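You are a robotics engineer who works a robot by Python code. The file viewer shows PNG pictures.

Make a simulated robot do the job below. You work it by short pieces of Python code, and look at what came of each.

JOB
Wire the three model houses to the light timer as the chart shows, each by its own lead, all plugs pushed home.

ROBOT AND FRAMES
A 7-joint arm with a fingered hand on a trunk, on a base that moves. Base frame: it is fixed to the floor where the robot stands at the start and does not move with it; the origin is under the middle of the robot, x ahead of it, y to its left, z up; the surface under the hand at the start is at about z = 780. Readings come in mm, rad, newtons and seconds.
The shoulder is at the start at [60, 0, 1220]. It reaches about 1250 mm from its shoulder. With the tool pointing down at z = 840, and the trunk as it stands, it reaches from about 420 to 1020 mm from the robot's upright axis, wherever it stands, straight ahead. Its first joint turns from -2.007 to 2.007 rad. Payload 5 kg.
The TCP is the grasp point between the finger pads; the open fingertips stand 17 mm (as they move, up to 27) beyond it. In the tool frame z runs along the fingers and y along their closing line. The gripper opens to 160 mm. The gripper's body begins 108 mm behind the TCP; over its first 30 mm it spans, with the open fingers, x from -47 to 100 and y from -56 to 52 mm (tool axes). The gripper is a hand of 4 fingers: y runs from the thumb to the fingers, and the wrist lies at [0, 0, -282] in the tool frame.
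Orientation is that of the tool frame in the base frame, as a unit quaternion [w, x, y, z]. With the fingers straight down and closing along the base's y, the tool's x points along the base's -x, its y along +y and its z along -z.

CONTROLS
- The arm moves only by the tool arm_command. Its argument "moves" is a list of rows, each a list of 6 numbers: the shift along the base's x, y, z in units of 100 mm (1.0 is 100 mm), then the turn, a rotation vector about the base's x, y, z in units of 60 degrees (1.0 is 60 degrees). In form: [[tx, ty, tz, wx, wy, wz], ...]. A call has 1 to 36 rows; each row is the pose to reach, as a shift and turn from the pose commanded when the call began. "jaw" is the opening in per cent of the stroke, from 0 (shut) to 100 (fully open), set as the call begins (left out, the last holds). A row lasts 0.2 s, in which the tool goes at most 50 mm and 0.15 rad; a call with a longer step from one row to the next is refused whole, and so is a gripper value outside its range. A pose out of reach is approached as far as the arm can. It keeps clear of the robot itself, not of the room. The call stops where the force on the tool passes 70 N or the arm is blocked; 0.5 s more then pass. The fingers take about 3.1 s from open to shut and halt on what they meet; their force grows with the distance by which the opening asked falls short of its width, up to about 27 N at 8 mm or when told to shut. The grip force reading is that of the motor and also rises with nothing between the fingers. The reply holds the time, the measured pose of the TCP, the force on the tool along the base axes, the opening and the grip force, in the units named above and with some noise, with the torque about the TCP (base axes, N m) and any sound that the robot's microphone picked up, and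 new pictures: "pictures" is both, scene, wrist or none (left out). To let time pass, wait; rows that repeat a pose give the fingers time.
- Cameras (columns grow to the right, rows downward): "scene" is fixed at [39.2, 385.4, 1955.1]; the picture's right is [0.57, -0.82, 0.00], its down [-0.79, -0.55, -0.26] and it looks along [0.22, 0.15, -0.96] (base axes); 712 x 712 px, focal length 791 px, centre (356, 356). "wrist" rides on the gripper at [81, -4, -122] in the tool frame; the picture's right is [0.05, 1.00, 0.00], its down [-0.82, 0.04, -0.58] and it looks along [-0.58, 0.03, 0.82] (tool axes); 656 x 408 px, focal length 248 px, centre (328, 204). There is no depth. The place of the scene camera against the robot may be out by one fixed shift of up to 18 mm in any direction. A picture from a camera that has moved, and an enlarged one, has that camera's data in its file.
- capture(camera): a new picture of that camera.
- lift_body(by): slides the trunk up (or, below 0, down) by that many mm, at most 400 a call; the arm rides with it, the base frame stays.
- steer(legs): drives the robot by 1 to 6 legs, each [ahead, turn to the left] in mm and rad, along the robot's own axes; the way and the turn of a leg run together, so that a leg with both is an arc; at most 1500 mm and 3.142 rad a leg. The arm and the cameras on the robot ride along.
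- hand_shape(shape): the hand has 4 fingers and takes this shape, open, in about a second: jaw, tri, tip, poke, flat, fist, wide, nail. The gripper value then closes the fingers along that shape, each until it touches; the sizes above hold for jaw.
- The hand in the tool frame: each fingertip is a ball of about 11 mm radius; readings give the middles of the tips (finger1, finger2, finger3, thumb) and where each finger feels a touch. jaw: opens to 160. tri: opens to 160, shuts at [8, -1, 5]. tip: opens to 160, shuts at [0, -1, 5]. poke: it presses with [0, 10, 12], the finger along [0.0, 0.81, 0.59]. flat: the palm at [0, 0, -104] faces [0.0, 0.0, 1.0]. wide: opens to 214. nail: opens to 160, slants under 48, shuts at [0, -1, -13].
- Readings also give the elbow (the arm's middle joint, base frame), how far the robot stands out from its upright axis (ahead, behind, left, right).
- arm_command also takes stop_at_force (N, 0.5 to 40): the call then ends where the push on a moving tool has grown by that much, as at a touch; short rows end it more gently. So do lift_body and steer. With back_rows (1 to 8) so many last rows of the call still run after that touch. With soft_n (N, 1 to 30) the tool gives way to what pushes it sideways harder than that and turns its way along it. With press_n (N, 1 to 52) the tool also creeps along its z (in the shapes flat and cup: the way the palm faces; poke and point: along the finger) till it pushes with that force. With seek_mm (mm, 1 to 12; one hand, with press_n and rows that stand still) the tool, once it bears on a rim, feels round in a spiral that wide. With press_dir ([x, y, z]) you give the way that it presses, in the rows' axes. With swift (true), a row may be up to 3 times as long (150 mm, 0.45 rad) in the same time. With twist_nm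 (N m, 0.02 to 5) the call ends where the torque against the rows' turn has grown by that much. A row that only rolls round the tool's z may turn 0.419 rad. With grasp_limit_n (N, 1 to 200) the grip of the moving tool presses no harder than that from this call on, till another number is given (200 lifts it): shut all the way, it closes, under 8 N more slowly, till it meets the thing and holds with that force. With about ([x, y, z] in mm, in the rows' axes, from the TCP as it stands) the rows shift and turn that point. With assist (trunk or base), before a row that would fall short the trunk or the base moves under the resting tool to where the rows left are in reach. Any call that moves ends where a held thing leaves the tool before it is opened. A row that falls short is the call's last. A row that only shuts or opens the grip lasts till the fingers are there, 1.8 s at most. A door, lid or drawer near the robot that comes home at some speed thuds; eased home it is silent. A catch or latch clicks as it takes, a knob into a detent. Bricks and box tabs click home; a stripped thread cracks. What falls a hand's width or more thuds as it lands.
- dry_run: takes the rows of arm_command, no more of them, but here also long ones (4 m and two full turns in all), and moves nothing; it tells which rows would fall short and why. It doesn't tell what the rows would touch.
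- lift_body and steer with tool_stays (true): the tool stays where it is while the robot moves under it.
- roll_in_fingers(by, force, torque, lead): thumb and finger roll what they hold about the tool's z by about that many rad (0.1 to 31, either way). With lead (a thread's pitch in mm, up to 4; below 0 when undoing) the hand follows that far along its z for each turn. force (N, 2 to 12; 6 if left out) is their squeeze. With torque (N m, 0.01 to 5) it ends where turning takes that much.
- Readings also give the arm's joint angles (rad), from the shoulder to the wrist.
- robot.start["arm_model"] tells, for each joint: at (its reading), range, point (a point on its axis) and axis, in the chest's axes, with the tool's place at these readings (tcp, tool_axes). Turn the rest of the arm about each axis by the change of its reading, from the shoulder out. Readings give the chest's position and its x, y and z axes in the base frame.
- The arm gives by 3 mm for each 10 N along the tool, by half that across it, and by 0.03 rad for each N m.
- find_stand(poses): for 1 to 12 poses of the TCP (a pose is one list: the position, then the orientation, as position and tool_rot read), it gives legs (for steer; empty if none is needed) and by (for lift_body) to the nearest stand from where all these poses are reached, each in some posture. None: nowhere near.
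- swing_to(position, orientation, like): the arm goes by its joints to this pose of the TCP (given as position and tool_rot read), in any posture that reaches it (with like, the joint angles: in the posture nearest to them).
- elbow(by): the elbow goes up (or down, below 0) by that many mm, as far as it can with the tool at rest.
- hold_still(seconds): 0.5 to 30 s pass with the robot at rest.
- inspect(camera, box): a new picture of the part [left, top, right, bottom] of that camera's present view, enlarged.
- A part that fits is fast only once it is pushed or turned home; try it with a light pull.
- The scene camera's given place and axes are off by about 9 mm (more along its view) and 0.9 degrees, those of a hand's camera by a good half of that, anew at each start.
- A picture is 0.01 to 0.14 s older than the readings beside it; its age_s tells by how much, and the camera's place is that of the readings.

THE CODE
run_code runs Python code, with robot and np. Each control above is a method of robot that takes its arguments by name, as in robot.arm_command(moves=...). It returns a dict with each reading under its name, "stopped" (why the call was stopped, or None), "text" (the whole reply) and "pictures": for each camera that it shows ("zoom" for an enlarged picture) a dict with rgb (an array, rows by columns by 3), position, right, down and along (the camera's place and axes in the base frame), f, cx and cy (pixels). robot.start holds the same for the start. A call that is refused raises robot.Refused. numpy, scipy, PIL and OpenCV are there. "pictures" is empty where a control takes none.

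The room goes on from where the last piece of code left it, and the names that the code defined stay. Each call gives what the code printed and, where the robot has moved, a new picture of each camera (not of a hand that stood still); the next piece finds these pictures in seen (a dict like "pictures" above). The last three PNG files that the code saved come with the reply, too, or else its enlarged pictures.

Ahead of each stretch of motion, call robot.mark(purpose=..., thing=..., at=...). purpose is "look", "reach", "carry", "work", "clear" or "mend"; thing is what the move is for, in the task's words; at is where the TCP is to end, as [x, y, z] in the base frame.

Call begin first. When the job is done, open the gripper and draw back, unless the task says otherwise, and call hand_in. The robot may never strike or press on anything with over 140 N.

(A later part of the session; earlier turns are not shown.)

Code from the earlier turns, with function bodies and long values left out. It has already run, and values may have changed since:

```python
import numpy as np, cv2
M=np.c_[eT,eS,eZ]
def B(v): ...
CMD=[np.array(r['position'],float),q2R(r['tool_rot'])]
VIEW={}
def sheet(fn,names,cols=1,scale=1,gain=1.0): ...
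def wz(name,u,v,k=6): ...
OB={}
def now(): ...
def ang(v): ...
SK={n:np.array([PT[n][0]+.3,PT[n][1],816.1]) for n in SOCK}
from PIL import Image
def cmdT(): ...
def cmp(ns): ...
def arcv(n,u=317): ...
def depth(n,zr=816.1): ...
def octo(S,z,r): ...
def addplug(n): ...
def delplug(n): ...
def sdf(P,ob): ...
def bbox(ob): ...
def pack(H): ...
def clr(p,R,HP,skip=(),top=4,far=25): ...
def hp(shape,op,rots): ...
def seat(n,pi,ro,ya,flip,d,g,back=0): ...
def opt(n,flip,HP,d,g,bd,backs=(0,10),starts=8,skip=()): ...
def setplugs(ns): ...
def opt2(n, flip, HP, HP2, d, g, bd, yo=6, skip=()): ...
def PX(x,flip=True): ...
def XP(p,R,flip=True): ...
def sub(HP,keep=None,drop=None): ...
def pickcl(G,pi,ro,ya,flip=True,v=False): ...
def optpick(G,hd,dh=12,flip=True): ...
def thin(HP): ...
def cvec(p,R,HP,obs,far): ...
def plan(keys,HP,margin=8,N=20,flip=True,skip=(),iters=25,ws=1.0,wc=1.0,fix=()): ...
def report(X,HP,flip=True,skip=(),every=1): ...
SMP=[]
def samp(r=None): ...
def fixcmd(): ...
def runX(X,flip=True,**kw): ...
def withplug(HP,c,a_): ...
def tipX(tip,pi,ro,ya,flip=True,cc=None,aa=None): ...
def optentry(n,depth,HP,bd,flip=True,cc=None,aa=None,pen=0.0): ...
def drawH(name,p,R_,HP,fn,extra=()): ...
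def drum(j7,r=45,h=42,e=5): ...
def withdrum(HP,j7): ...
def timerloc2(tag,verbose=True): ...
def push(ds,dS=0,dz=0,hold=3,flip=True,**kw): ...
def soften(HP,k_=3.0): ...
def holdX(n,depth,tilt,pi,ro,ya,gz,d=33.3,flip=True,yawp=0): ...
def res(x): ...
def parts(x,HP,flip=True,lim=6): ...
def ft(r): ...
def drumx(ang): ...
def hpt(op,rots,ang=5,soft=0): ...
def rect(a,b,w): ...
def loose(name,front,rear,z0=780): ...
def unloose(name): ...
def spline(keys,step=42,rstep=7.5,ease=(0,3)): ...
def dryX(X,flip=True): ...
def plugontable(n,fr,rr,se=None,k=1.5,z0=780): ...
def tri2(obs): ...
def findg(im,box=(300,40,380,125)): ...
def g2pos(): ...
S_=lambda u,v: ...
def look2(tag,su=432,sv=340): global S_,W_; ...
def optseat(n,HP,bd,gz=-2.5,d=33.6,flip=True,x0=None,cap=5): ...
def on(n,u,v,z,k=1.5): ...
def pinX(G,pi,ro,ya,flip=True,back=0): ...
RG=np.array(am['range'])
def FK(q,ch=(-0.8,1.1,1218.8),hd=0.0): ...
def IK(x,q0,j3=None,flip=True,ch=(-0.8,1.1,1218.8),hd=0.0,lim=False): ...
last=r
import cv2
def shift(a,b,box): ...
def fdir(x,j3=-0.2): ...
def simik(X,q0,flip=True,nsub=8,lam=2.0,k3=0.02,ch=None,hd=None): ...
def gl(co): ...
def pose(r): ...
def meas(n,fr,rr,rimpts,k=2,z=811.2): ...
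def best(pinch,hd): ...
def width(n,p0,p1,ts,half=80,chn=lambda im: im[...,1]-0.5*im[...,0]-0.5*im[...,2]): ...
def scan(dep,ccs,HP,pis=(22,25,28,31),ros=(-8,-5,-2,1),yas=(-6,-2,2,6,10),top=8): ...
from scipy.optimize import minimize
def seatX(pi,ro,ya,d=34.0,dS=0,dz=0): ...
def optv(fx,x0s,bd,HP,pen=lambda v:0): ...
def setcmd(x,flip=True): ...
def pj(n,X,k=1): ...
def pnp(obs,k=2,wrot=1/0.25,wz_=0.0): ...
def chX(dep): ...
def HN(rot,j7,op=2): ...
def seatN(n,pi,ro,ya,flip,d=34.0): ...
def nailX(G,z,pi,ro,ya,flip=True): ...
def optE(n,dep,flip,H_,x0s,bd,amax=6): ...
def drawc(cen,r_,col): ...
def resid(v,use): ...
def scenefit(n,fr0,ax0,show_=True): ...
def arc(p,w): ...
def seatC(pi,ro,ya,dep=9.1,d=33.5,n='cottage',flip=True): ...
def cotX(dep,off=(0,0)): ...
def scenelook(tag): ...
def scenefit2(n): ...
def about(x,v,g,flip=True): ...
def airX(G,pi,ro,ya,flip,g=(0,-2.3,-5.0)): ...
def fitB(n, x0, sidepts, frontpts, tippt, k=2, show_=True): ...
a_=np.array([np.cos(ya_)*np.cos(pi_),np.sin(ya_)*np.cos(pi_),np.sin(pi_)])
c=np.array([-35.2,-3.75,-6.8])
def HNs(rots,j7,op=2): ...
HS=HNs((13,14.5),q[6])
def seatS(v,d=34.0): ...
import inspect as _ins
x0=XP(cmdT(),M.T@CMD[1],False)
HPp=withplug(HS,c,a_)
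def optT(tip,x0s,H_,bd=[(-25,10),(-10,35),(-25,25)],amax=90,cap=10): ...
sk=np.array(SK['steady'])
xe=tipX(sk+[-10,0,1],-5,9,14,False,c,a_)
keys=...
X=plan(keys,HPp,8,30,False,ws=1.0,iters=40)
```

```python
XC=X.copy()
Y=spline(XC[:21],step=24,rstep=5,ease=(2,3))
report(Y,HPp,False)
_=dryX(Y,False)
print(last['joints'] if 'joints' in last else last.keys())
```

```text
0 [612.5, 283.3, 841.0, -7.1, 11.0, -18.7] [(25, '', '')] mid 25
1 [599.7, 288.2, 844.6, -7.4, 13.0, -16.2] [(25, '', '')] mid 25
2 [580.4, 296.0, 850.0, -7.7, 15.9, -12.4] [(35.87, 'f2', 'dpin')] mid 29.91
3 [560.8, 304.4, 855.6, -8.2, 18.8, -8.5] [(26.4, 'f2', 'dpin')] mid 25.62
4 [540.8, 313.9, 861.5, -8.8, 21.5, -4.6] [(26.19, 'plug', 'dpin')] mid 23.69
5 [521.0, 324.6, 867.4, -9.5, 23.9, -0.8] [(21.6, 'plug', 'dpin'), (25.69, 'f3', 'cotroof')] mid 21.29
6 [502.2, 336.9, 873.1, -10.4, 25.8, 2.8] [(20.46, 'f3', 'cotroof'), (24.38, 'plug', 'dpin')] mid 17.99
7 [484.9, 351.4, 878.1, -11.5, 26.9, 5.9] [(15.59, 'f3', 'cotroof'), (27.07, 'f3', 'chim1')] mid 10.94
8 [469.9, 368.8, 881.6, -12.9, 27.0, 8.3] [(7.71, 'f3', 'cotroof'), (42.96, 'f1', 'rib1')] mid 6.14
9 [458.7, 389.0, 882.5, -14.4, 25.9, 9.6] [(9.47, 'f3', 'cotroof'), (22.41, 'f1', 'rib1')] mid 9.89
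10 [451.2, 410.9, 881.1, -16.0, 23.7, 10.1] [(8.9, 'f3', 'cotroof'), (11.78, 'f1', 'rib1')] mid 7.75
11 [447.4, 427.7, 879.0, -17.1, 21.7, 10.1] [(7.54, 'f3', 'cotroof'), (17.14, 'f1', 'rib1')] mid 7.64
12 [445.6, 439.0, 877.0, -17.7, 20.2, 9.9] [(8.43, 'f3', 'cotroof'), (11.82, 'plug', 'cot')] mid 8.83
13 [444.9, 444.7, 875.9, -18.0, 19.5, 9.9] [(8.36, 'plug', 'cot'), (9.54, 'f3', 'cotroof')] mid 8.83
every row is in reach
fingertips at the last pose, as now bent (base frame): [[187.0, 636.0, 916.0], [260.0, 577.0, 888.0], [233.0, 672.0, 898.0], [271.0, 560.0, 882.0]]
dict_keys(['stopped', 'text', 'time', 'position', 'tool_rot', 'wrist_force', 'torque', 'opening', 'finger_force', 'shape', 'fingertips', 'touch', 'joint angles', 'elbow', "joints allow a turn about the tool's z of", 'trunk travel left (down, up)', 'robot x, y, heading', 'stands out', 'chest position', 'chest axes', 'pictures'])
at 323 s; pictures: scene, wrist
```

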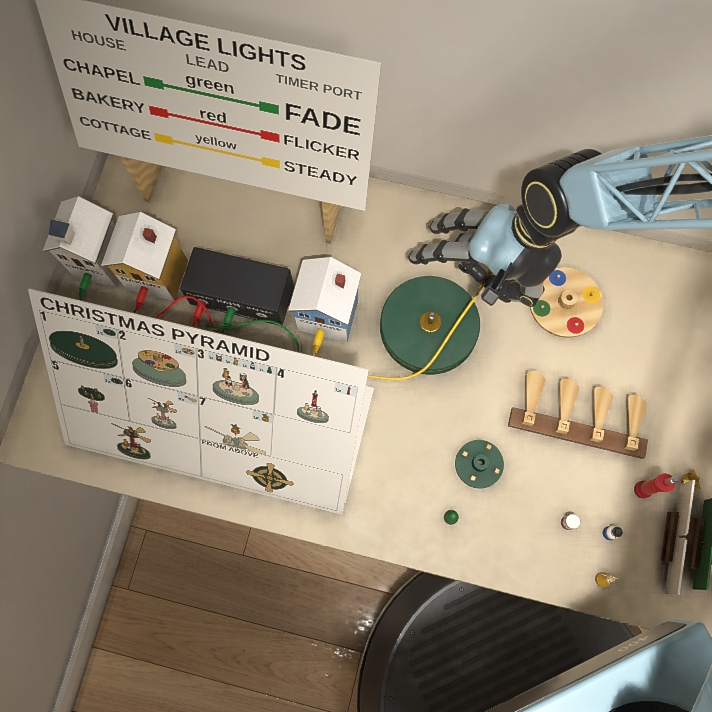

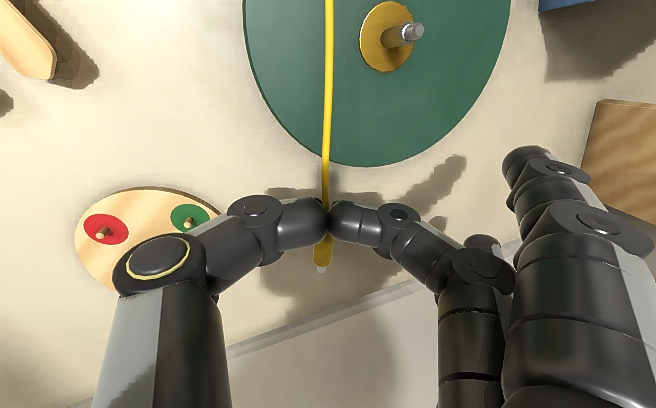

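```python
q0=np.array(last['joint angles']); print(q0.round(2)); print(RG.round(2).T)
Q=simik(XC[1:],q0,False); print(Q.round(2)[::2])
Qs=simik([tipX(sk,2,12,7,False,c,a_),seatS((4,12,8))],Q[-1],False); print(Qs.round(2))
```

```text
[ 0.8   0.93  0.55  1.91 -0.54  0.44 -0.51]
[[-1.95 -0.31 -2.57  0.03 -2.86 -2.01 -3.  ]
 [ 1.95  2.71  2.57  2.57  2.86  2.01  3.  ]]
[[ 0.82  0.92  0.57  1.94 -0.52  0.41 -0.57]
 [ 0.86  0.92  0.62  2.   -0.5   0.37 -0.68]
 [ 0.91  0.93  0.67  2.05 -0.47  0.35 -0.79]
 [ 0.95  0.94  0.72  2.08 -0.45  0.35 -0.9 ]
 [ 0.97  0.96  0.76  2.1  -0.41  0.36 -0.99]
 [ 0.97  0.97  0.79  2.1  -0.38  0.39 -1.07]
 [ 0.93  0.97  0.79  2.1  -0.33  0.42 -1.13]
 [ 0.87  0.96  0.78  2.08 -0.27  0.46 -1.16]
 [ 0.77  0.94  0.73  2.04 -0.22  0.49 -1.16]
 [ 0.65  0.93  0.67  1.99 -0.16  0.54 -1.14]
 [ 0.52  0.92  0.6   1.92 -0.11  0.58 -1.1 ]
 [ 0.39  0.92  0.51  1.86 -0.07  0.62 -1.06]
 [ 0.26  0.93  0.43  1.8  -0.05  0.65 -1.01]
 [ 0.15  0.93  0.35  1.75 -0.04  0.62 -0.97]
 [ 0.05  0.94  0.29  1.75 -0.05  0.52 -0.96]]
[[-0.08  0.92  0.17  1.84 -0.01  0.22 -0.83]
 [-0.09  0.91  0.15  1.84 -0.02  0.21 -0.83]]
at 323 s; pictures: none, as the robot has not moved
```

```python
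robot.mark(purpose='carry',thing='yellow lead, timer plug to STEADY',at=[float(v) for v in B(seatS((4,12,8))[:3])])
r=runX(Y,flip=False)
SMP.clear(); samp(r)
print(r['joint angles'], r['touch'], r['finger_force'])
wz('a1',326,248,6); wz('a2',328,204,1)
sheet('o.png',['a1'],1,2,1.3)
```

```text
t 326.5 TS [446.54 442.5  874.7 ] F [-0.33 -0.3   0.3 ] tq [-0.01, 0.05, 0.0] open 0.0 ff 4.8 stop None
    {'fingertips': [[30.2, 100.4, 2.6], [-0.1, 7.4, -11.2], [-30.5, 100.8, 2.1], [-0.4, -13.4, -13.0]], 'touch': [None, [-3.2, 0.3, -4.1], None, [-3.8, -3.9, -4.6]], 'joint angles': [0.754, 1.052, 0.866, 1.962, -0.545, 0.625, -0.785], 'elbow': [452.4, 208.0, 1444.5], "joints allow a turn about the tool's z of": [5.061, -2.618]}
n 2 last [-0.6 -0.9  1.1  0.1 -0.   0.2] [ 1.7 -2.2 -1.2  0.1 -0.   0.2] mean [ 0.56 -1.52 -0.05  0.12 -0.    0.22]
[0.754, 1.052, 0.866, 1.962, -0.545, 0.625, -0.785] [None, [-3.2, 0.3, -4.1], None, [-3.8, -3.9, -4.6]] 4.8
at 326 s; pictures: scene, wrist, o.png
```

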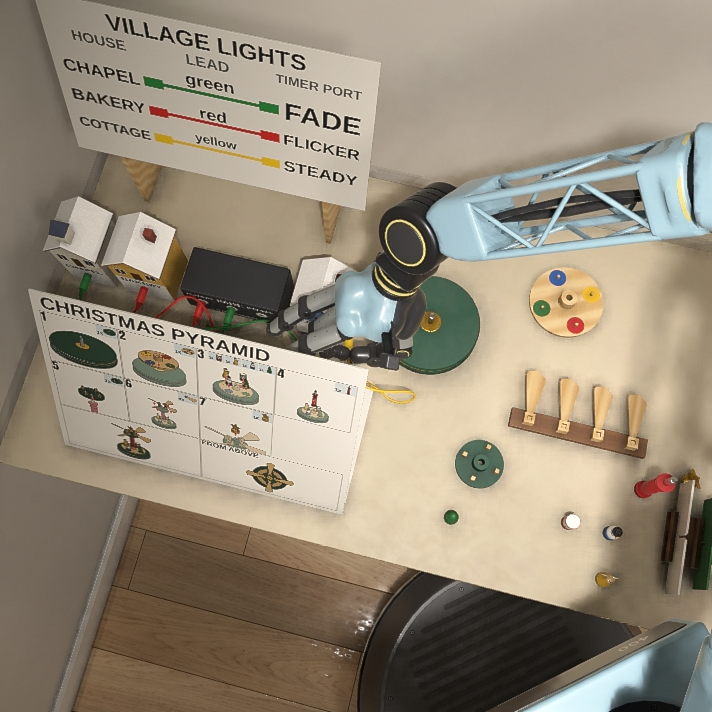

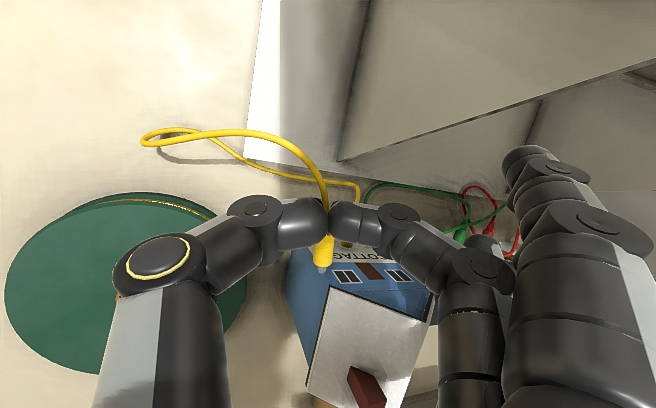

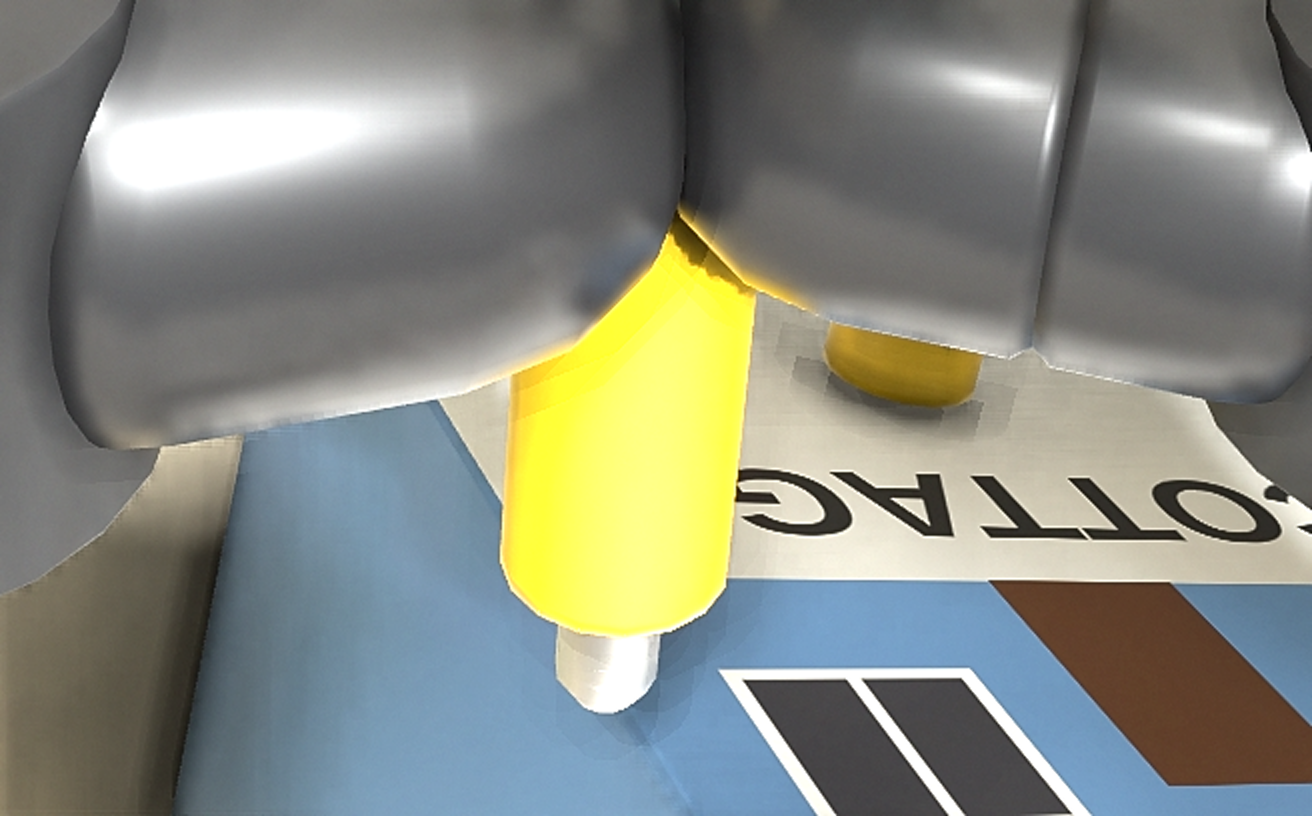

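```python
pn,Rn=now()
print(XP(pn,Rn,False).round(1))
print('sock',pj('a1',SK['cottage'],2),'top',pj('a1',np.array(SK['cottage'])+[0,0,6],2),'sides',pj('a1',np.array(SK['cottage'])+[0,-6,0],2),pj('a1',np.array(SK['cottage'])+[0,6,0],2))
def overlay(n,pts,k=2,gain=1.2,fn='o.png'):
    im=cv2.resize(np.clip(VIEW[n]['rgb']*gain,0,255).astype(np.uint8),None,fx=k,fy=k,interpolation=cv2.INTER_CUBIC)
    for P in pts:
        u,v=pj(n,P,k); cv2.circle(im,(int(u),int(v)),3,(255,0,255),1)
    Image.fromarray(im).save(fn)
pts=[(491.7,452.1,885),(491.7,537.7,885),(491.7,494.9,920.5),(570.5,494.9,920.5),(570.5,452.1,885),(425.7,484.5,784),SK['cottage'],SK['steady'],SK['fade']]
overlay('a2',pts)
```

```text
[444.3 443.8 877.1 -18.   19.6  10.1]
sock [894. 385.] top [927. 421.] sides [824. 382.] [962. 388.]
at 326 s; pictures: o.png
```

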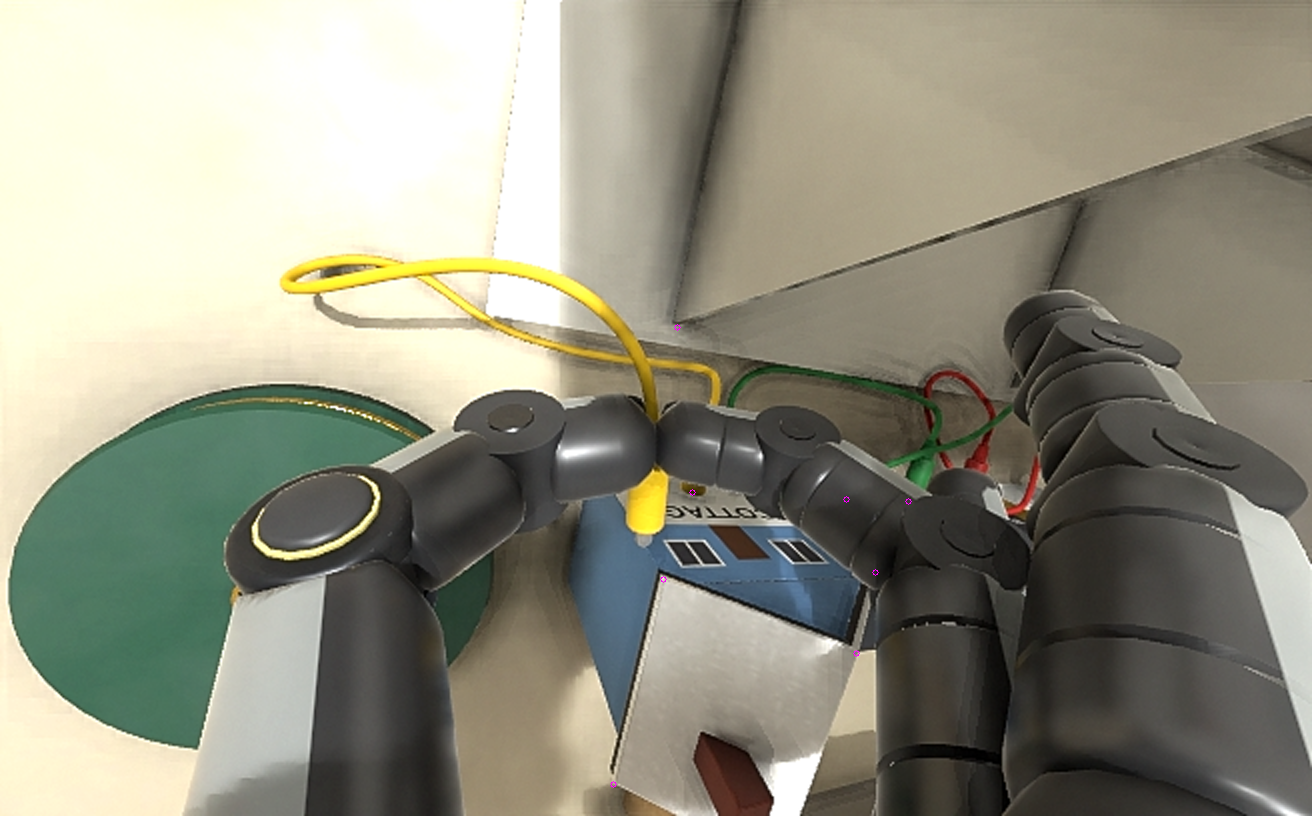

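```python
HS=HNs(ROTS,-0.8) if 'ROTS' in globals() else HS
def optS(d,x0s,H_,yamax=12,dy=0):
    best_=None
    def xx(v): 
        x=seatS(v,d); x[1]+=dy; return x
    for x0_ in x0s:
        s_=minimize(lambda v:-min(clr(*PX(xx(v),False),H_)[0][0],8)+0.05*abs(v[2]-2.4),x0_,method='Nelder-Mead',bounds=[(-14,12),(0,25),(-5,yamax)],options=dict(initial_simplex=np.array(x0_)+np.vstack([np.zeros(3),np.diag([-2,2,-2])]),xatol=0.1,fatol=0.03,maxfev=200))
        if best_ is None or s_.fun<best_.fun: best_=s_
    x=xx(best_.x); print(d,x.round(1),parts(x,H_,False,5)); return x
for d in (50,47,44,41,38,35,32):
    optS(d,[(4,12,8),(-4,12,8)],HS,9)
for v in [(-8,12.5,9),(-6,12.5,9),(-4,12.5,9),(-2,13,9),(0,13,9),(0,13,12),(-4,12,12),(-4,11,14)]:
    for dep in(-4,0,2):
        x=tipX(sk+[dep,0,0],*v,False,c,a_); print(v,dep,x[:3].round(1),parts(x,HS,False,4))
```

```text
50 [444.6 590.5 812.4  -1.7  12.4   9. ] [(3.82, 'palm', 'cotroof'), (3.83, 'cam', 'placard'), (3.83, 'f3', 's_flicker')]
47 [447.7 590.5 812.4   0.2  12.5   9. ] [(3.9, 'f3', 'p_flicker'), (3.93, 'palm', 'cotroof'), (3.95, 'cam', 'placard'), (4.54, 'f3', 's_flicker')]
44 [450.9 590.6 812.4   2.5  12.9   8.9] [(3.69, 'f3', 'p_flicker'), (3.73, 'cam', 'placard'), (3.75, 'palm', 'cotroof')]
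41 [454.  590.6 812.4   4.5  12.9   9. ] [(4.01, 'palm', 'cotroof'), (4.02, 'f3', 'p_flicker'), (4.06, 'cam', 'placard')]
38 [457.2 590.6 812.4   6.2  12.8   9. ] [(4.44, 'palm', 'cotroof'), (4.45, 'f3', 'p_flicker'), (4.51, 'wrist', 'placard'), (4.82, 'cam', 'placard')]
35 [460.3 590.6 812.4   6.6  12.7   7.8] [(4.22, 'f3', 'p_flicker'), (4.22, 'palm', 'cotroof'), (4.22, 'wrist', 'placard')]
32 [463.2 590.6 812.4   7.2  12.4   9. ] [(4.25, 'palm', 'cotroof'), (4.27, 'f3', 'p_flicker'), (4.28, 'wrist', 'placard')]
(-8, 12.5, 9) -4 [446.2 584.6 815.8] [(0.42, 'palm', 'cotroof'), (0.89, 'f3', 's_flicker'), (2.39, 'f3', 'p_flicker')]
(-8, 12.5, 9) 0 [450.2 584.6 815.8] [(-0.14, 'f3', 'p_flicker'), (0.33, 'palm', 'cotroof'), (0.89, 'f3', 's_flicker')]
(-8, 12.5, 9) 2 [452.2 584.6 815.8] [(-1.03, 'f3', 'p_flicker'), (0.33, 'palm', 'cotroof'), (0.89, 'f3', 's_flicker'), (2.88, 'th', 'cotroof')]
(-6, 12.5, 9) -4 [446.2 585.  814.2] [(-0.11, 'palm', 'cotroof'), (0.51, 'f3', 's_flicker'), (1.92, 'f3', 'p_flicker')]
(-6, 12.5, 9) 0 [450.2 585.  814.2] [(-0.61, 'f3', 'p_flicker'), (-0.11, 'palm', 'cotroof'), (0.51, 'f3', 's_flicker')]
(-6, 12.5, 9) 2 [452.2 585.  814.2] [(-1.48, 'f3', 'p_flicker'), (-0.35, 'palm', 'cotroof'), (0.51, 'f3', 's_flicker')]
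(-4, 12.5, 9) -4 [446.2 585.3 812.7] [(-0.34, 'palm', 'cotroof'), (0.15, 'f3', 's_flicker'), (1.46, 'f3', 'p_flicker')]
(-4, 12.5, 9) 0 [450.2 585.3 812.7] [(-1.06, 'f3', 'p_flicker'), (-0.72, 'palm', 'cotroof'), (0.15, 'f3', 's_flicker')]
(-4, 12.5, 9) 2 [452.2 585.3 812.7] [(-1.91, 'f3', 'p_flicker'), (-0.72, 'palm', 'cotroof'), (0.15, 'f3', 's_flicker')]
(-2, 13, 9) -4 [446.4 585.7 811.2] [(-1.84, 'palm', 'cotroof'), (0.51, 'f3', 's_flicker'), (1.46, 'f3', 'p_flicker')]
(-2, 13, 9) 0 [450.4 585.7 811.2] [(-1.84, 'palm', 'cotroof'), (-0.92, 'f3', 'p_flicker'), (0.51, 'f3', 's_flicker')]
(-2, 13, 9) 2 [452.4 585.7 811.2] [(-2.3, 'palm', 'cotroof'), (-1.68, 'f3', 'p_flicker'), (0.51, 'f3', 's_flicker')]
(0, 13, 9) -4 [446.5 586.1 809.7] [(-1.77, 'palm', 'cotroof'), (0.18, 'f3', 's_flicker'), (1.0, 'f3', 'p_flicker')]
(0, 13, 9) 0 [450.5 586.1 809.7] [(-2.45, 'palm', 'cotroof'), (-1.35, 'f3', 'p_flicker'), (0.18, 'f3', 's_flicker')]
(0, 13, 9) 2 [452.5 586.1 809.7] [(-2.45, 'palm', 'cotroof'), (-2.07, 'f3', 'p_flicker'), (0.18, 'f3', 's_flicker')]
(0, 13, 12) -4 [446.7 583.8 809.7] [(-2.48, 'palm', 'cotroof'), (-0.37, 'f3', 's_flicker')]
(0, 13, 12) 0 [450.7 583.8 809.7] [(-2.48, 'palm', 'cotroof'), (-0.65, 'f3', 's_flicker'), (1.26, 'f3', 'p_flicker')]
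(0, 13, 12) 2 [452.7 583.8 809.7] [(-2.97, 'palm', 'cotroof'), (-0.65, 'f3', 's_flicker'), (-0.23, 'f3', 'p_flicker')]
(-4, 12, 12) -4 [446.4 582.9 812.7] [(-0.94, 'f3', 's_flicker'), (0.22, 'palm', 'cotroof')]
(-4, 12, 12) 0 [450.4 582.9 812.7] [(-1.44, 'f3', 's_flicker'), (0.22, 'palm', 'cotroof'), (1.36, 'f3', 'p_flicker')]
(-4, 12, 12) 2 [452.4 582.9 812.7] [(-1.44, 'f3', 's_flicker'), (-0.39, 'palm', 'cotroof'), (-0.24, 'f3', 'p_flicker')]
(-4, 11, 14) -4 [446.6 581.3 812.6] [(-1.04, 'f3', 's_flicker'), (2.17, 'palm', 'cotroof')]
(-4, 11, 14) 0 [450.6 581.3 812.6] [(-3.12, 'f3', 's_flicker'), (1.43, 'palm', 'cotroof'), (3.51, 'f3', 'p_flicker')]
(-4, 11, 14) 2 [452.6 581.3 812.6] [(-3.53, 'f3', 's_flicker'), (1.43, 'palm', 'cotroof'), (1.64, 'f3', 'p_flicker')]
at 326 s; pictures: none, as the robot has not moved
```

```python
for ya in (-2,0,2.4,5):
  for pi in (-7,-4,-1):
    best=None
    for ro in np.arange(8,18,0.5):
        m=min(clr(*PX(tipX(sk+[dep,0,0],pi,ro,ya,False,c,a_),False),HS)[0][0] for dep in (-3,0,2))
        if best is None or m>best[0]: best=(m,ro)
    x=tipX(sk+[0,0,0],pi,best[1],ya,False,c,a_); R_=PX(x,False)[1]
    print((pi,best[1],ya),best[0],x[:3].round(1),(R_@a_).round(3),parts(x,HS,False,6))
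```

```text
(-7, np.float64(14.0), -2) -4.21 [450.5 593.5 815.1] [ 1.   -0.06 -0.05] [(-4.21, 'palm', 'cotroof'), (-2.14, 'f3', 'timer'), (2.49, 'f3', 'p_flicker')]
(-4, np.float64(13.5), -2) -3.58 [450.7 594.  812.8] [ 1.   -0.08 -0.  ] [(-2.84, 'palm', 'cotroof'), (-1.59, 'f3', 'timer'), (1.45, 'f3', 'p_flicker')]
(-1, np.float64(13.5), -2) -2.9 [451.  594.5 810.5] [ 0.99 -0.09  0.05] [(-2.59, 'palm', 'cotroof'), (-0.9, 'f3', 'timer'), (1.03, 'f3', 'p_flicker'), (4.43, 'cam', 'placard'), (5.71, 'f2', 's_fade')]
(-7, np.float64(12.5), 0) -1.58 [450.3 591.9 815. ] [ 1.   -0.03 -0.05] [(-1.1, 'palm', 'cotroof'), (0.39, 'f3', 'timer'), (0.45, 'f3', 'p_flicker')]
(-4, np.float64(12.5), 0) -0.8 [450.5 592.4 812.7] [ 1.   -0.04 -0.  ] [(-0.8, 'palm', 'cotroof'), (0.02, 'f3', 'p_flicker'), (1.21, 'f3', 'timer')]
(-1, np.float64(12.5), 0) -0.66 [450.8 592.9 810.4] [ 1.   -0.05  0.05] [(-0.66, 'palm', 'cotroof'), (-0.4, 'f3', 'p_flicker'), (2.04, 'f3', 'timer'), (4.85, 'cam', 'placard')]
(-7, np.float64(12.0), 2.4) -0.63 [450.2 590.  815. ] [ 1.    0.01 -0.05] [(-0.63, 'f3', 'p_flicker'), (0.22, 'palm', 'cotroof'), (3.21, 'f3', 's_flicker'), (3.67, 'f3', 'timer')]
(-4, np.float64(12.5), 2.4) -0.58 [450.3 590.5 812.7] [ 1. -0. -0.] [(-0.58, 'palm', 'cotroof'), (-0.49, 'f3', 'p_flicker'), (3.56, 'f3', 's_flicker'), (4.58, 'f3', 'timer')]
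(-1, np.float64(12.5), 2.4) -0.89 [450.6 591.  810.4] [ 1.   -0.01  0.05] [(-0.89, 'f3', 'p_flicker'), (-0.69, 'palm', 'cotroof'), (3.46, 'f3', 's_flicker'), (5.42, 'f3', 'timer'), (5.66, 'cam', 'placard')]
(-7, np.float64(12.5), 5) -0.75 [450.1 587.9 815. ] [ 1.    0.06 -0.05] [(-0.75, 'f3', 'p_flicker'), (-0.26, 'palm', 'cotroof'), (1.85, 'f3', 's_flicker')]
(-4, np.float64(12.5), 5) -1.18 [450.2 588.5 812.7] [ 1.    0.04 -0.  ] [(-1.18, 'f3', 'p_flicker'), (-0.42, 'palm', 'cotroof'), (1.44, 'f3', 's_flicker')]
(-1, np.float64(12.5), 5) -1.57 [450.5 589.  810.4] [1.   0.03 0.05] [(-1.57, 'f3', 'p_flicker'), (-0.72, 'palm', 'cotroof'), (1.13, 'f3', 's_flicker')]
at 326 s; pictures: none, as the robot has not moved
```

```python
for v in [(-5,12,4),(-7,12,4),(-7,11.5,3),(-8,11,3),(-6,11,2.4),(-6,12,2.4)]:
  for dep in (-9,-7,-5):
    x=tipX(sk+[dep,0,0],*v,False,c,a_); print(v,dep,x[:3].round(1),parts(x,HS,False,6))
x0=XP(cmdT(),M.T@CMD[1],False)
xe=tipX(sk+[-7,0,3],-8,11.5,3,False,c,a_)
keys=[x0,XC[23],XC[25],[441.5,545,848,-16,9,7],[442,570,836,-13,10,5],xe]
X=plan(keys,HPp,7,14,False,ws=1.0,iters=40)
report(X,HPp,False)
```

```text
(-5, 12, 4) -9 [441.2 589.1 813.4] [(0.08, 'f3', 'p_flicker'), (0.57, 'palm', 'cotroof'), (1.08, 'f3', 's_flicker'), (2.68, 'cam', 'placard')]
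(-5, 12, 4) -7 [443.2 589.1 813.4] [(-0.75, 'f3', 'p_flicker'), (0.57, 'palm', 'cotroof'), (1.08, 'f3', 's_flicker'), (4.41, 'cam', 'placard')]
(-5, 12, 4) -5 [445.2 589.1 813.4] [(-1.23, 'f3', 'p_flicker'), (0.57, 'palm', 'cotroof'), (1.08, 'f3', 's_flicker')]
(-7, 12, 4) -9 [441.1 588.7 815. ] [(0.48, 'f3', 'p_flicker'), (0.5, 'palm', 'cotroof'), (1.38, 'f3', 's_flicker'), (5.17, 'cam', 'placard')]
(-7, 12, 4) -7 [443.1 588.7 815. ] [(-0.38, 'f3', 'p_flicker'), (0.5, 'palm', 'cotroof'), (1.38, 'f3', 's_flicker')]
(-7, 12, 4) -5 [445.1 588.7 815. ] [(-0.91, 'f3', 'p_flicker'), (0.5, 'palm', 'cotroof'), (1.38, 'f3', 's_flicker')]
(-7, 11.5, 3) -9 [441.1 589.5 814.9] [(-0.57, 'f3', 'p_flicker'), (1.06, 'f3', 's_flicker'), (1.27, 'palm', 'cotroof'), (4.58, 'cam', 'placard')]
(-7, 11.5, 3) -7 [443.1 589.5 814.9] [(-1.15, 'f3', 'p_flicker'), (1.06, 'f3', 's_flicker'), (1.27, 'palm', 'cotroof')]
(-7, 11.5, 3) -5 [445.1 589.5 814.9] [(-1.34, 'f3', 'p_flicker'), (1.06, 'f3', 's_flicker'), (1.27, 'palm', 'cotroof')]
(-8, 11, 3) -9 [441.1 589.3 815.7] [(-0.89, 'f3', 'p_flicker'), (0.64, 'f3', 's_flicker'), (2.14, 'palm', 'cotroof'), (5.76, 'cam', 'placard')]
(-8, 11, 3) -7 [443.1 589.3 815.7] [(-1.53, 'f3', 'p_flicker'), (0.64, 'f3', 's_flicker'), (2.14, 'palm', 'cotroof')]
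(-8, 11, 3) -5 [445.1 589.3 815.7] [(-1.76, 'f3', 'p_flicker'), (0.64, 'f3', 's_flicker'), (2.14, 'palm', 'cotroof')]
(-6, 11, 2.4) -9 [441.2 590.1 814.1] [(-1.51, 'f3', 'p_flicker'), (0.5, 'f3', 's_flicker'), (2.2, 'palm', 'cotroof'), (2.96, 'cam', 'placard')]
(-6, 11, 2.4) -7 [443.2 590.1 814.1] [(-1.87, 'f3', 'p_flicker'), (0.5, 'f3', 's_flicker'), (2.2, 'palm', 'cotroof'), (4.69, 'cam', 'placard')]
(-6, 11, 2.4) -5 [445.2 590.1 814.1] [(-1.9, 'f3', 'p_flicker'), (0.58, 'f3', 's_flicker'), (2.2, 'palm', 'cotroof')]
(-6, 12, 2.4) -9 [441.2 590.1 814.2] [(-0.42, 'f3', 'p_flicker'), (0.29, 'palm', 'cotroof'), (1.63, 'f3', 's_flicker'), (3.22, 'cam', 'placard')]
(-6, 12, 2.4) -7 [443.2 590.1 814.2] [(-0.75, 'f3', 'p_flicker'), (0.29, 'palm', 'cotroof'), (1.63, 'f3', 's_flicker'), (4.95, 'cam', 'placard')]
(-6, 12, 2.4) -5 [445.2 590.1 814.2] [(-0.77, 'f3', 'p_flicker'), (0.29, 'palm', 'cotroof'), (1.7, 'f3', 's_flicker')]
0 [444.9, 444.7, 875.9, -18.0, 19.5, 9.9] [(8.36, 'plug', 'cot'), (9.54, 'f3', 'cotroof')] mid 6.54
1 [444.5, 456.7, 874.0, -18.1, 18.3, 9.4] [(6.68, 'plug', 'cot'), (7.46, 'cam', 'placard')] mid 6.8
2 [444.2, 468.6, 872.0, -18.2, 17.1, 9.0] [(6.92, 'plug', 'cot'), (7.13, 'cam', 'placard')] mid 7.0
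3 [444.0, 480.5, 870.0, -18.2, 15.9, 8.6] [(6.94, 'cam', 'placard'), (7.08, 'plug', 'cot')] mid 6.9
4 [443.8, 492.2, 867.7, -18.2, 14.8, 8.2] [(6.87, 'cam', 'placard'), (7.18, 'plug', 'cot')] mid 6.85
5 [443.7, 503.8, 865.2, -18.1, 13.8, 7.8] [(6.86, 'cam', 'placard'), (7.24, 'plug', 'cot')] mid 6.85
6 [443.6, 515.1, 862.5, -17.9, 12.9, 7.4] [(6.86, 'cam', 'placard'), (7.28, 'plug', 'cot')] mid 6.83
7 [443.5, 526.2, 859.4, -17.5, 12.1, 7.0] [(6.82, 'cam', 'placard'), (7.3, 'plug', 'cot')] mid 6.75
8 [443.4, 536.9, 855.9, -16.9, 11.4, 6.6] [(6.69, 'cam', 'placard'), (8.53, 'th', 'cotroof')] mid 6.55
9 [443.3, 547.1, 851.8, -16.1, 10.8, 6.2] [(6.43, 'cam', 'placard'), (6.64, 'th', 'cotroof')] mid 5.88
10 [443.2, 556.9, 847.1, -15.0, 10.5, 5.9] [(5.94, 'th', 'cotroof'), (6.16, 'cam', 'placard')] mid 5.46
11 [443.4, 566.1, 841.5, -13.7, 10.5, 5.5] [(6.31, 'cam', 'placard'), (6.43, 'palm', 'cotroof')] mid 6.31
12 [443.5, 574.5, 834.9, -12.0, 10.7, 5.0] [(6.33, 'cam', 'placard'), (6.59, 'plug', 'timer')] mid 6.22
13 [443.4, 582.2, 827.4, -10.1, 11.1, 4.2] [(5.85, 'f3', 'p_flicker'), (6.01, 'palm', 'cotroof')] mid 2.87
14 [443.1, 589.3, 818.7, -8.0, 11.5, 3.0] [(1.17, 'f3', 'p_flicker'), (3.5, 'f3', 's_flicker')] mid 2.87
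at 326 s; pictures: none, as the robot has not moved
```

```python
XD=X.copy()
Y=spline(XD[:14],step=15,rstep=3,ease=(2,3)); print(len(Y))
r=runX(Y,flip=False)
SMP.clear(); samp(r); samp(r)
print(r['joint angles'], r['touch'], r['finger_force'])
wz('b1',326,248,6); wz('b2',328,204,1)
sheet('o.png',['b1'],1,2,1.5)
print(pj('b1',sk,2))
```

```text
13
t 329.5 TS [444.65 578.92 827.6 ] F [-0.13 -1.77 -0.3 ] tq [-0.01, 0.04, 0.0] open 0.0 ff 5.1 stop None
    {'fingertips': [[30.2, 100.4, 2.6], [-0.1, 7.4, -11.2], [-30.5, 100.8, 2.1], [-0.4, -13.4, -13.0]], 'touch': [None, [-1.9, 0.5, -4.2], None, [-4.6, -4.0, -5.0]], 'joint angles': [0.319, 1.049, 0.649, 1.761, -0.588, 0.543, -0.417], 'elbow': [354.3, 366.9, 1441.3], "joints allow a turn about the tool's z of": [4.712, -2.967]}
n 2 last [ 0.4 -1.5  0.5 -0.   0.1  0.2] [ 1.3 -3.3  0.2  0.   0.1  0.2] mean [ 0.84 -2.42  0.37  0.    0.09  0.2 ]
n 4 last [ 0.4 -1.5  0.5 -0.   0.1  0.2] [ 1.3 -3.3  0.2  0.   0.1  0.2] mean [ 0.84 -2.42  0.37  0.    0.09  0.2 ]
[0.319, 1.049, 0.649, 1.761, -0.588, 0.543, -0.417] [None, [-1.9, 0.5, -4.2], None, [-4.6, -4.0, -5.0]] 5.1
[673. 640.]
at 330 s; pictures: scene, wrist, o.png
```

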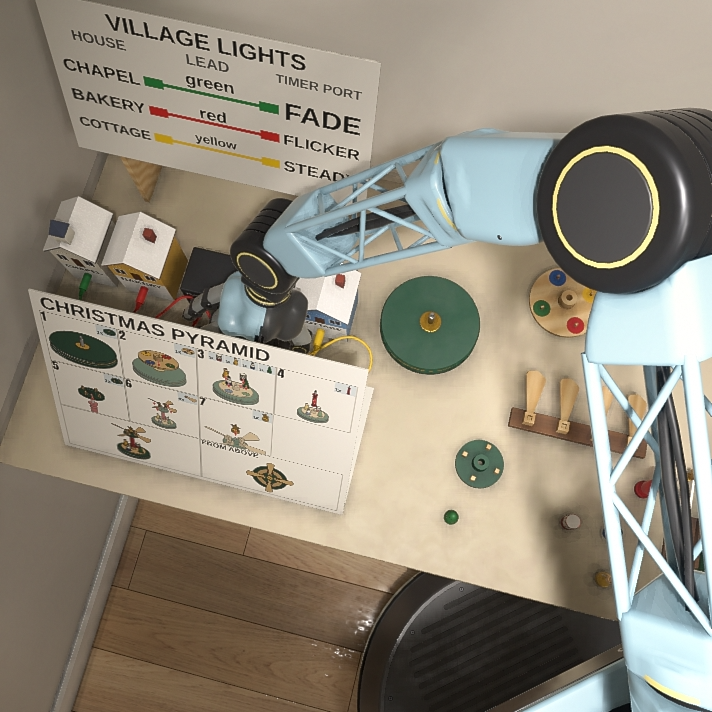

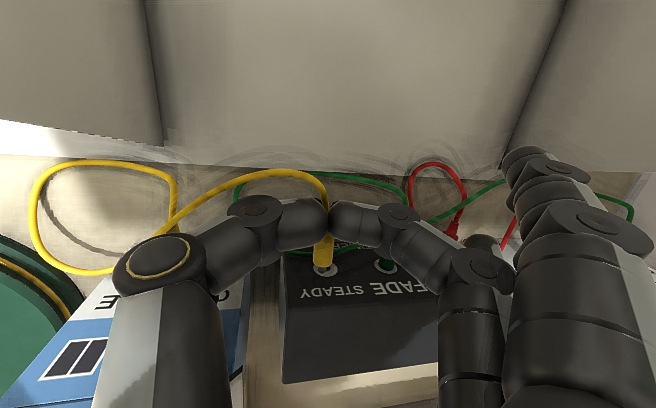

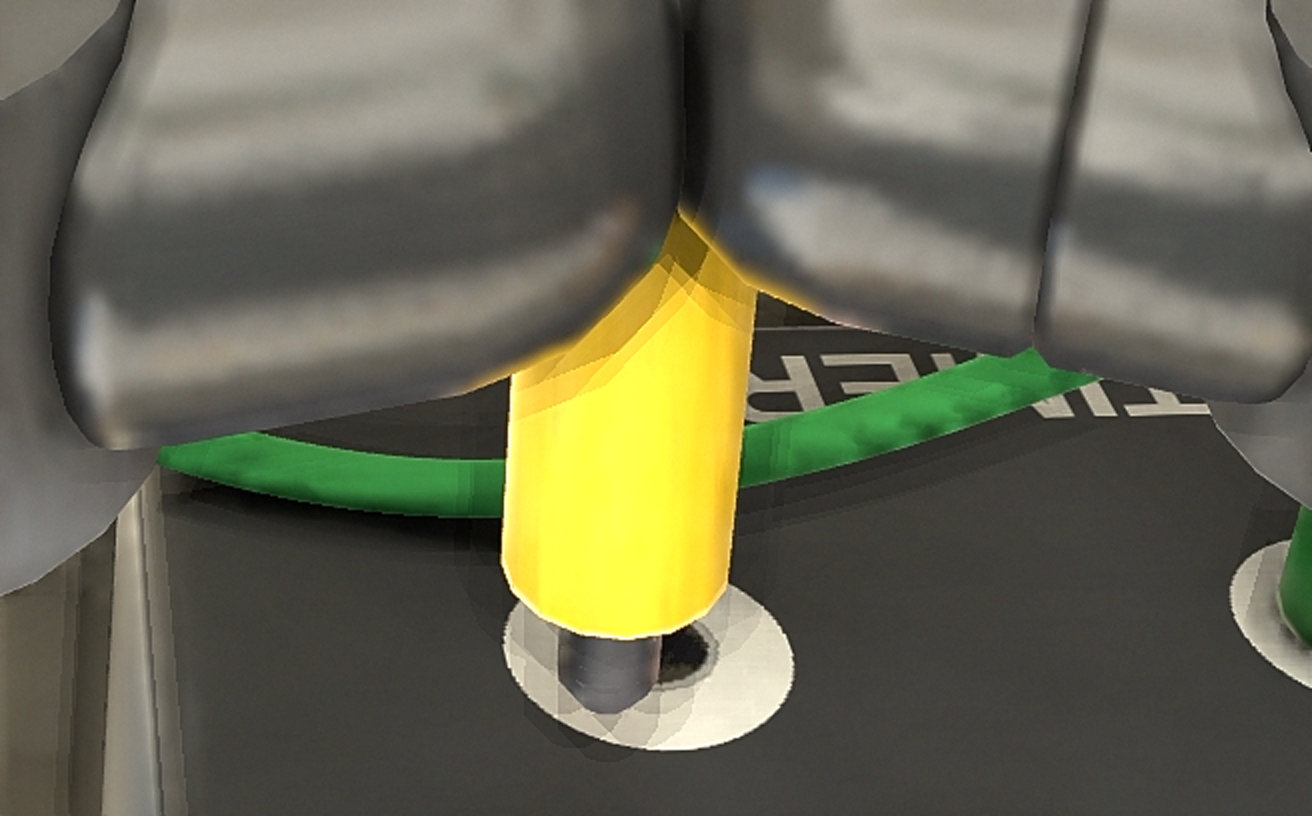

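```python
wz('b3',380,268,6); wz('b4',350,320,2.5); wz('b5',470,235,4)
sheet('o.png',['b3'],1,2,1.5); sheet('o2.png',['b4'],1,2,1.5); sheet('o3.png',['b5'],1,2,1.5)
pn,Rn=now(); print(XP(pn,Rn,False).round(2))
print(pj('b3',SK['fade'],2),[pj('b4',P,2) for P in [(495.2,558.5,850.1),(563,558.5,850.1),(495.2,558.5,780)]])
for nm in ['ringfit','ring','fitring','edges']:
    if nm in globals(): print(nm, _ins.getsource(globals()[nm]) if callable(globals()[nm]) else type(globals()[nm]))
```

```text
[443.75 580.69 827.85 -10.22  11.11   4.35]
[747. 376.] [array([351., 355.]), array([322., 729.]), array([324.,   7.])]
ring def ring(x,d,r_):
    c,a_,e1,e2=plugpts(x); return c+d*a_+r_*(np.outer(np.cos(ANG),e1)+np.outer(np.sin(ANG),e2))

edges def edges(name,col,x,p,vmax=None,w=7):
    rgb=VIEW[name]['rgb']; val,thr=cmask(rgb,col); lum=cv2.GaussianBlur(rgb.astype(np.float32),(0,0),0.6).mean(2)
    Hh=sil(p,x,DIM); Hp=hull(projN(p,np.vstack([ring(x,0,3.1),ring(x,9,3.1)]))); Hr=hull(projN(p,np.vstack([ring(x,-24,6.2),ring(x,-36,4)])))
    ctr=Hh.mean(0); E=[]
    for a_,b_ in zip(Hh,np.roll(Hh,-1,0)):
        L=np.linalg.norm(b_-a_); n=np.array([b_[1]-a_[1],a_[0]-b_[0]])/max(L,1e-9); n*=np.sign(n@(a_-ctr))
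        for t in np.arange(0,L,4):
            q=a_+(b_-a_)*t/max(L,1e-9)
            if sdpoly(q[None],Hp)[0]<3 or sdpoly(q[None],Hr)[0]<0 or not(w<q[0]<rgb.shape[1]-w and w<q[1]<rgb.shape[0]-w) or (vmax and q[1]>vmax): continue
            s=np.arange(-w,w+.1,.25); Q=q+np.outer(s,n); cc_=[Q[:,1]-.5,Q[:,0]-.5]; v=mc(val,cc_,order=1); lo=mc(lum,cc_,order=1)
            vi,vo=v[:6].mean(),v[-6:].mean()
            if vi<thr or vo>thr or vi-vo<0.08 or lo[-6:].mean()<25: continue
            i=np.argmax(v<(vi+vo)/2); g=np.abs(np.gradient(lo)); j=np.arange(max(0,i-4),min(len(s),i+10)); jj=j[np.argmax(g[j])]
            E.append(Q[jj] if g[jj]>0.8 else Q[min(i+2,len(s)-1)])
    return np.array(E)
at 330 s; pictures: o.png, o2.png, o3.png
```

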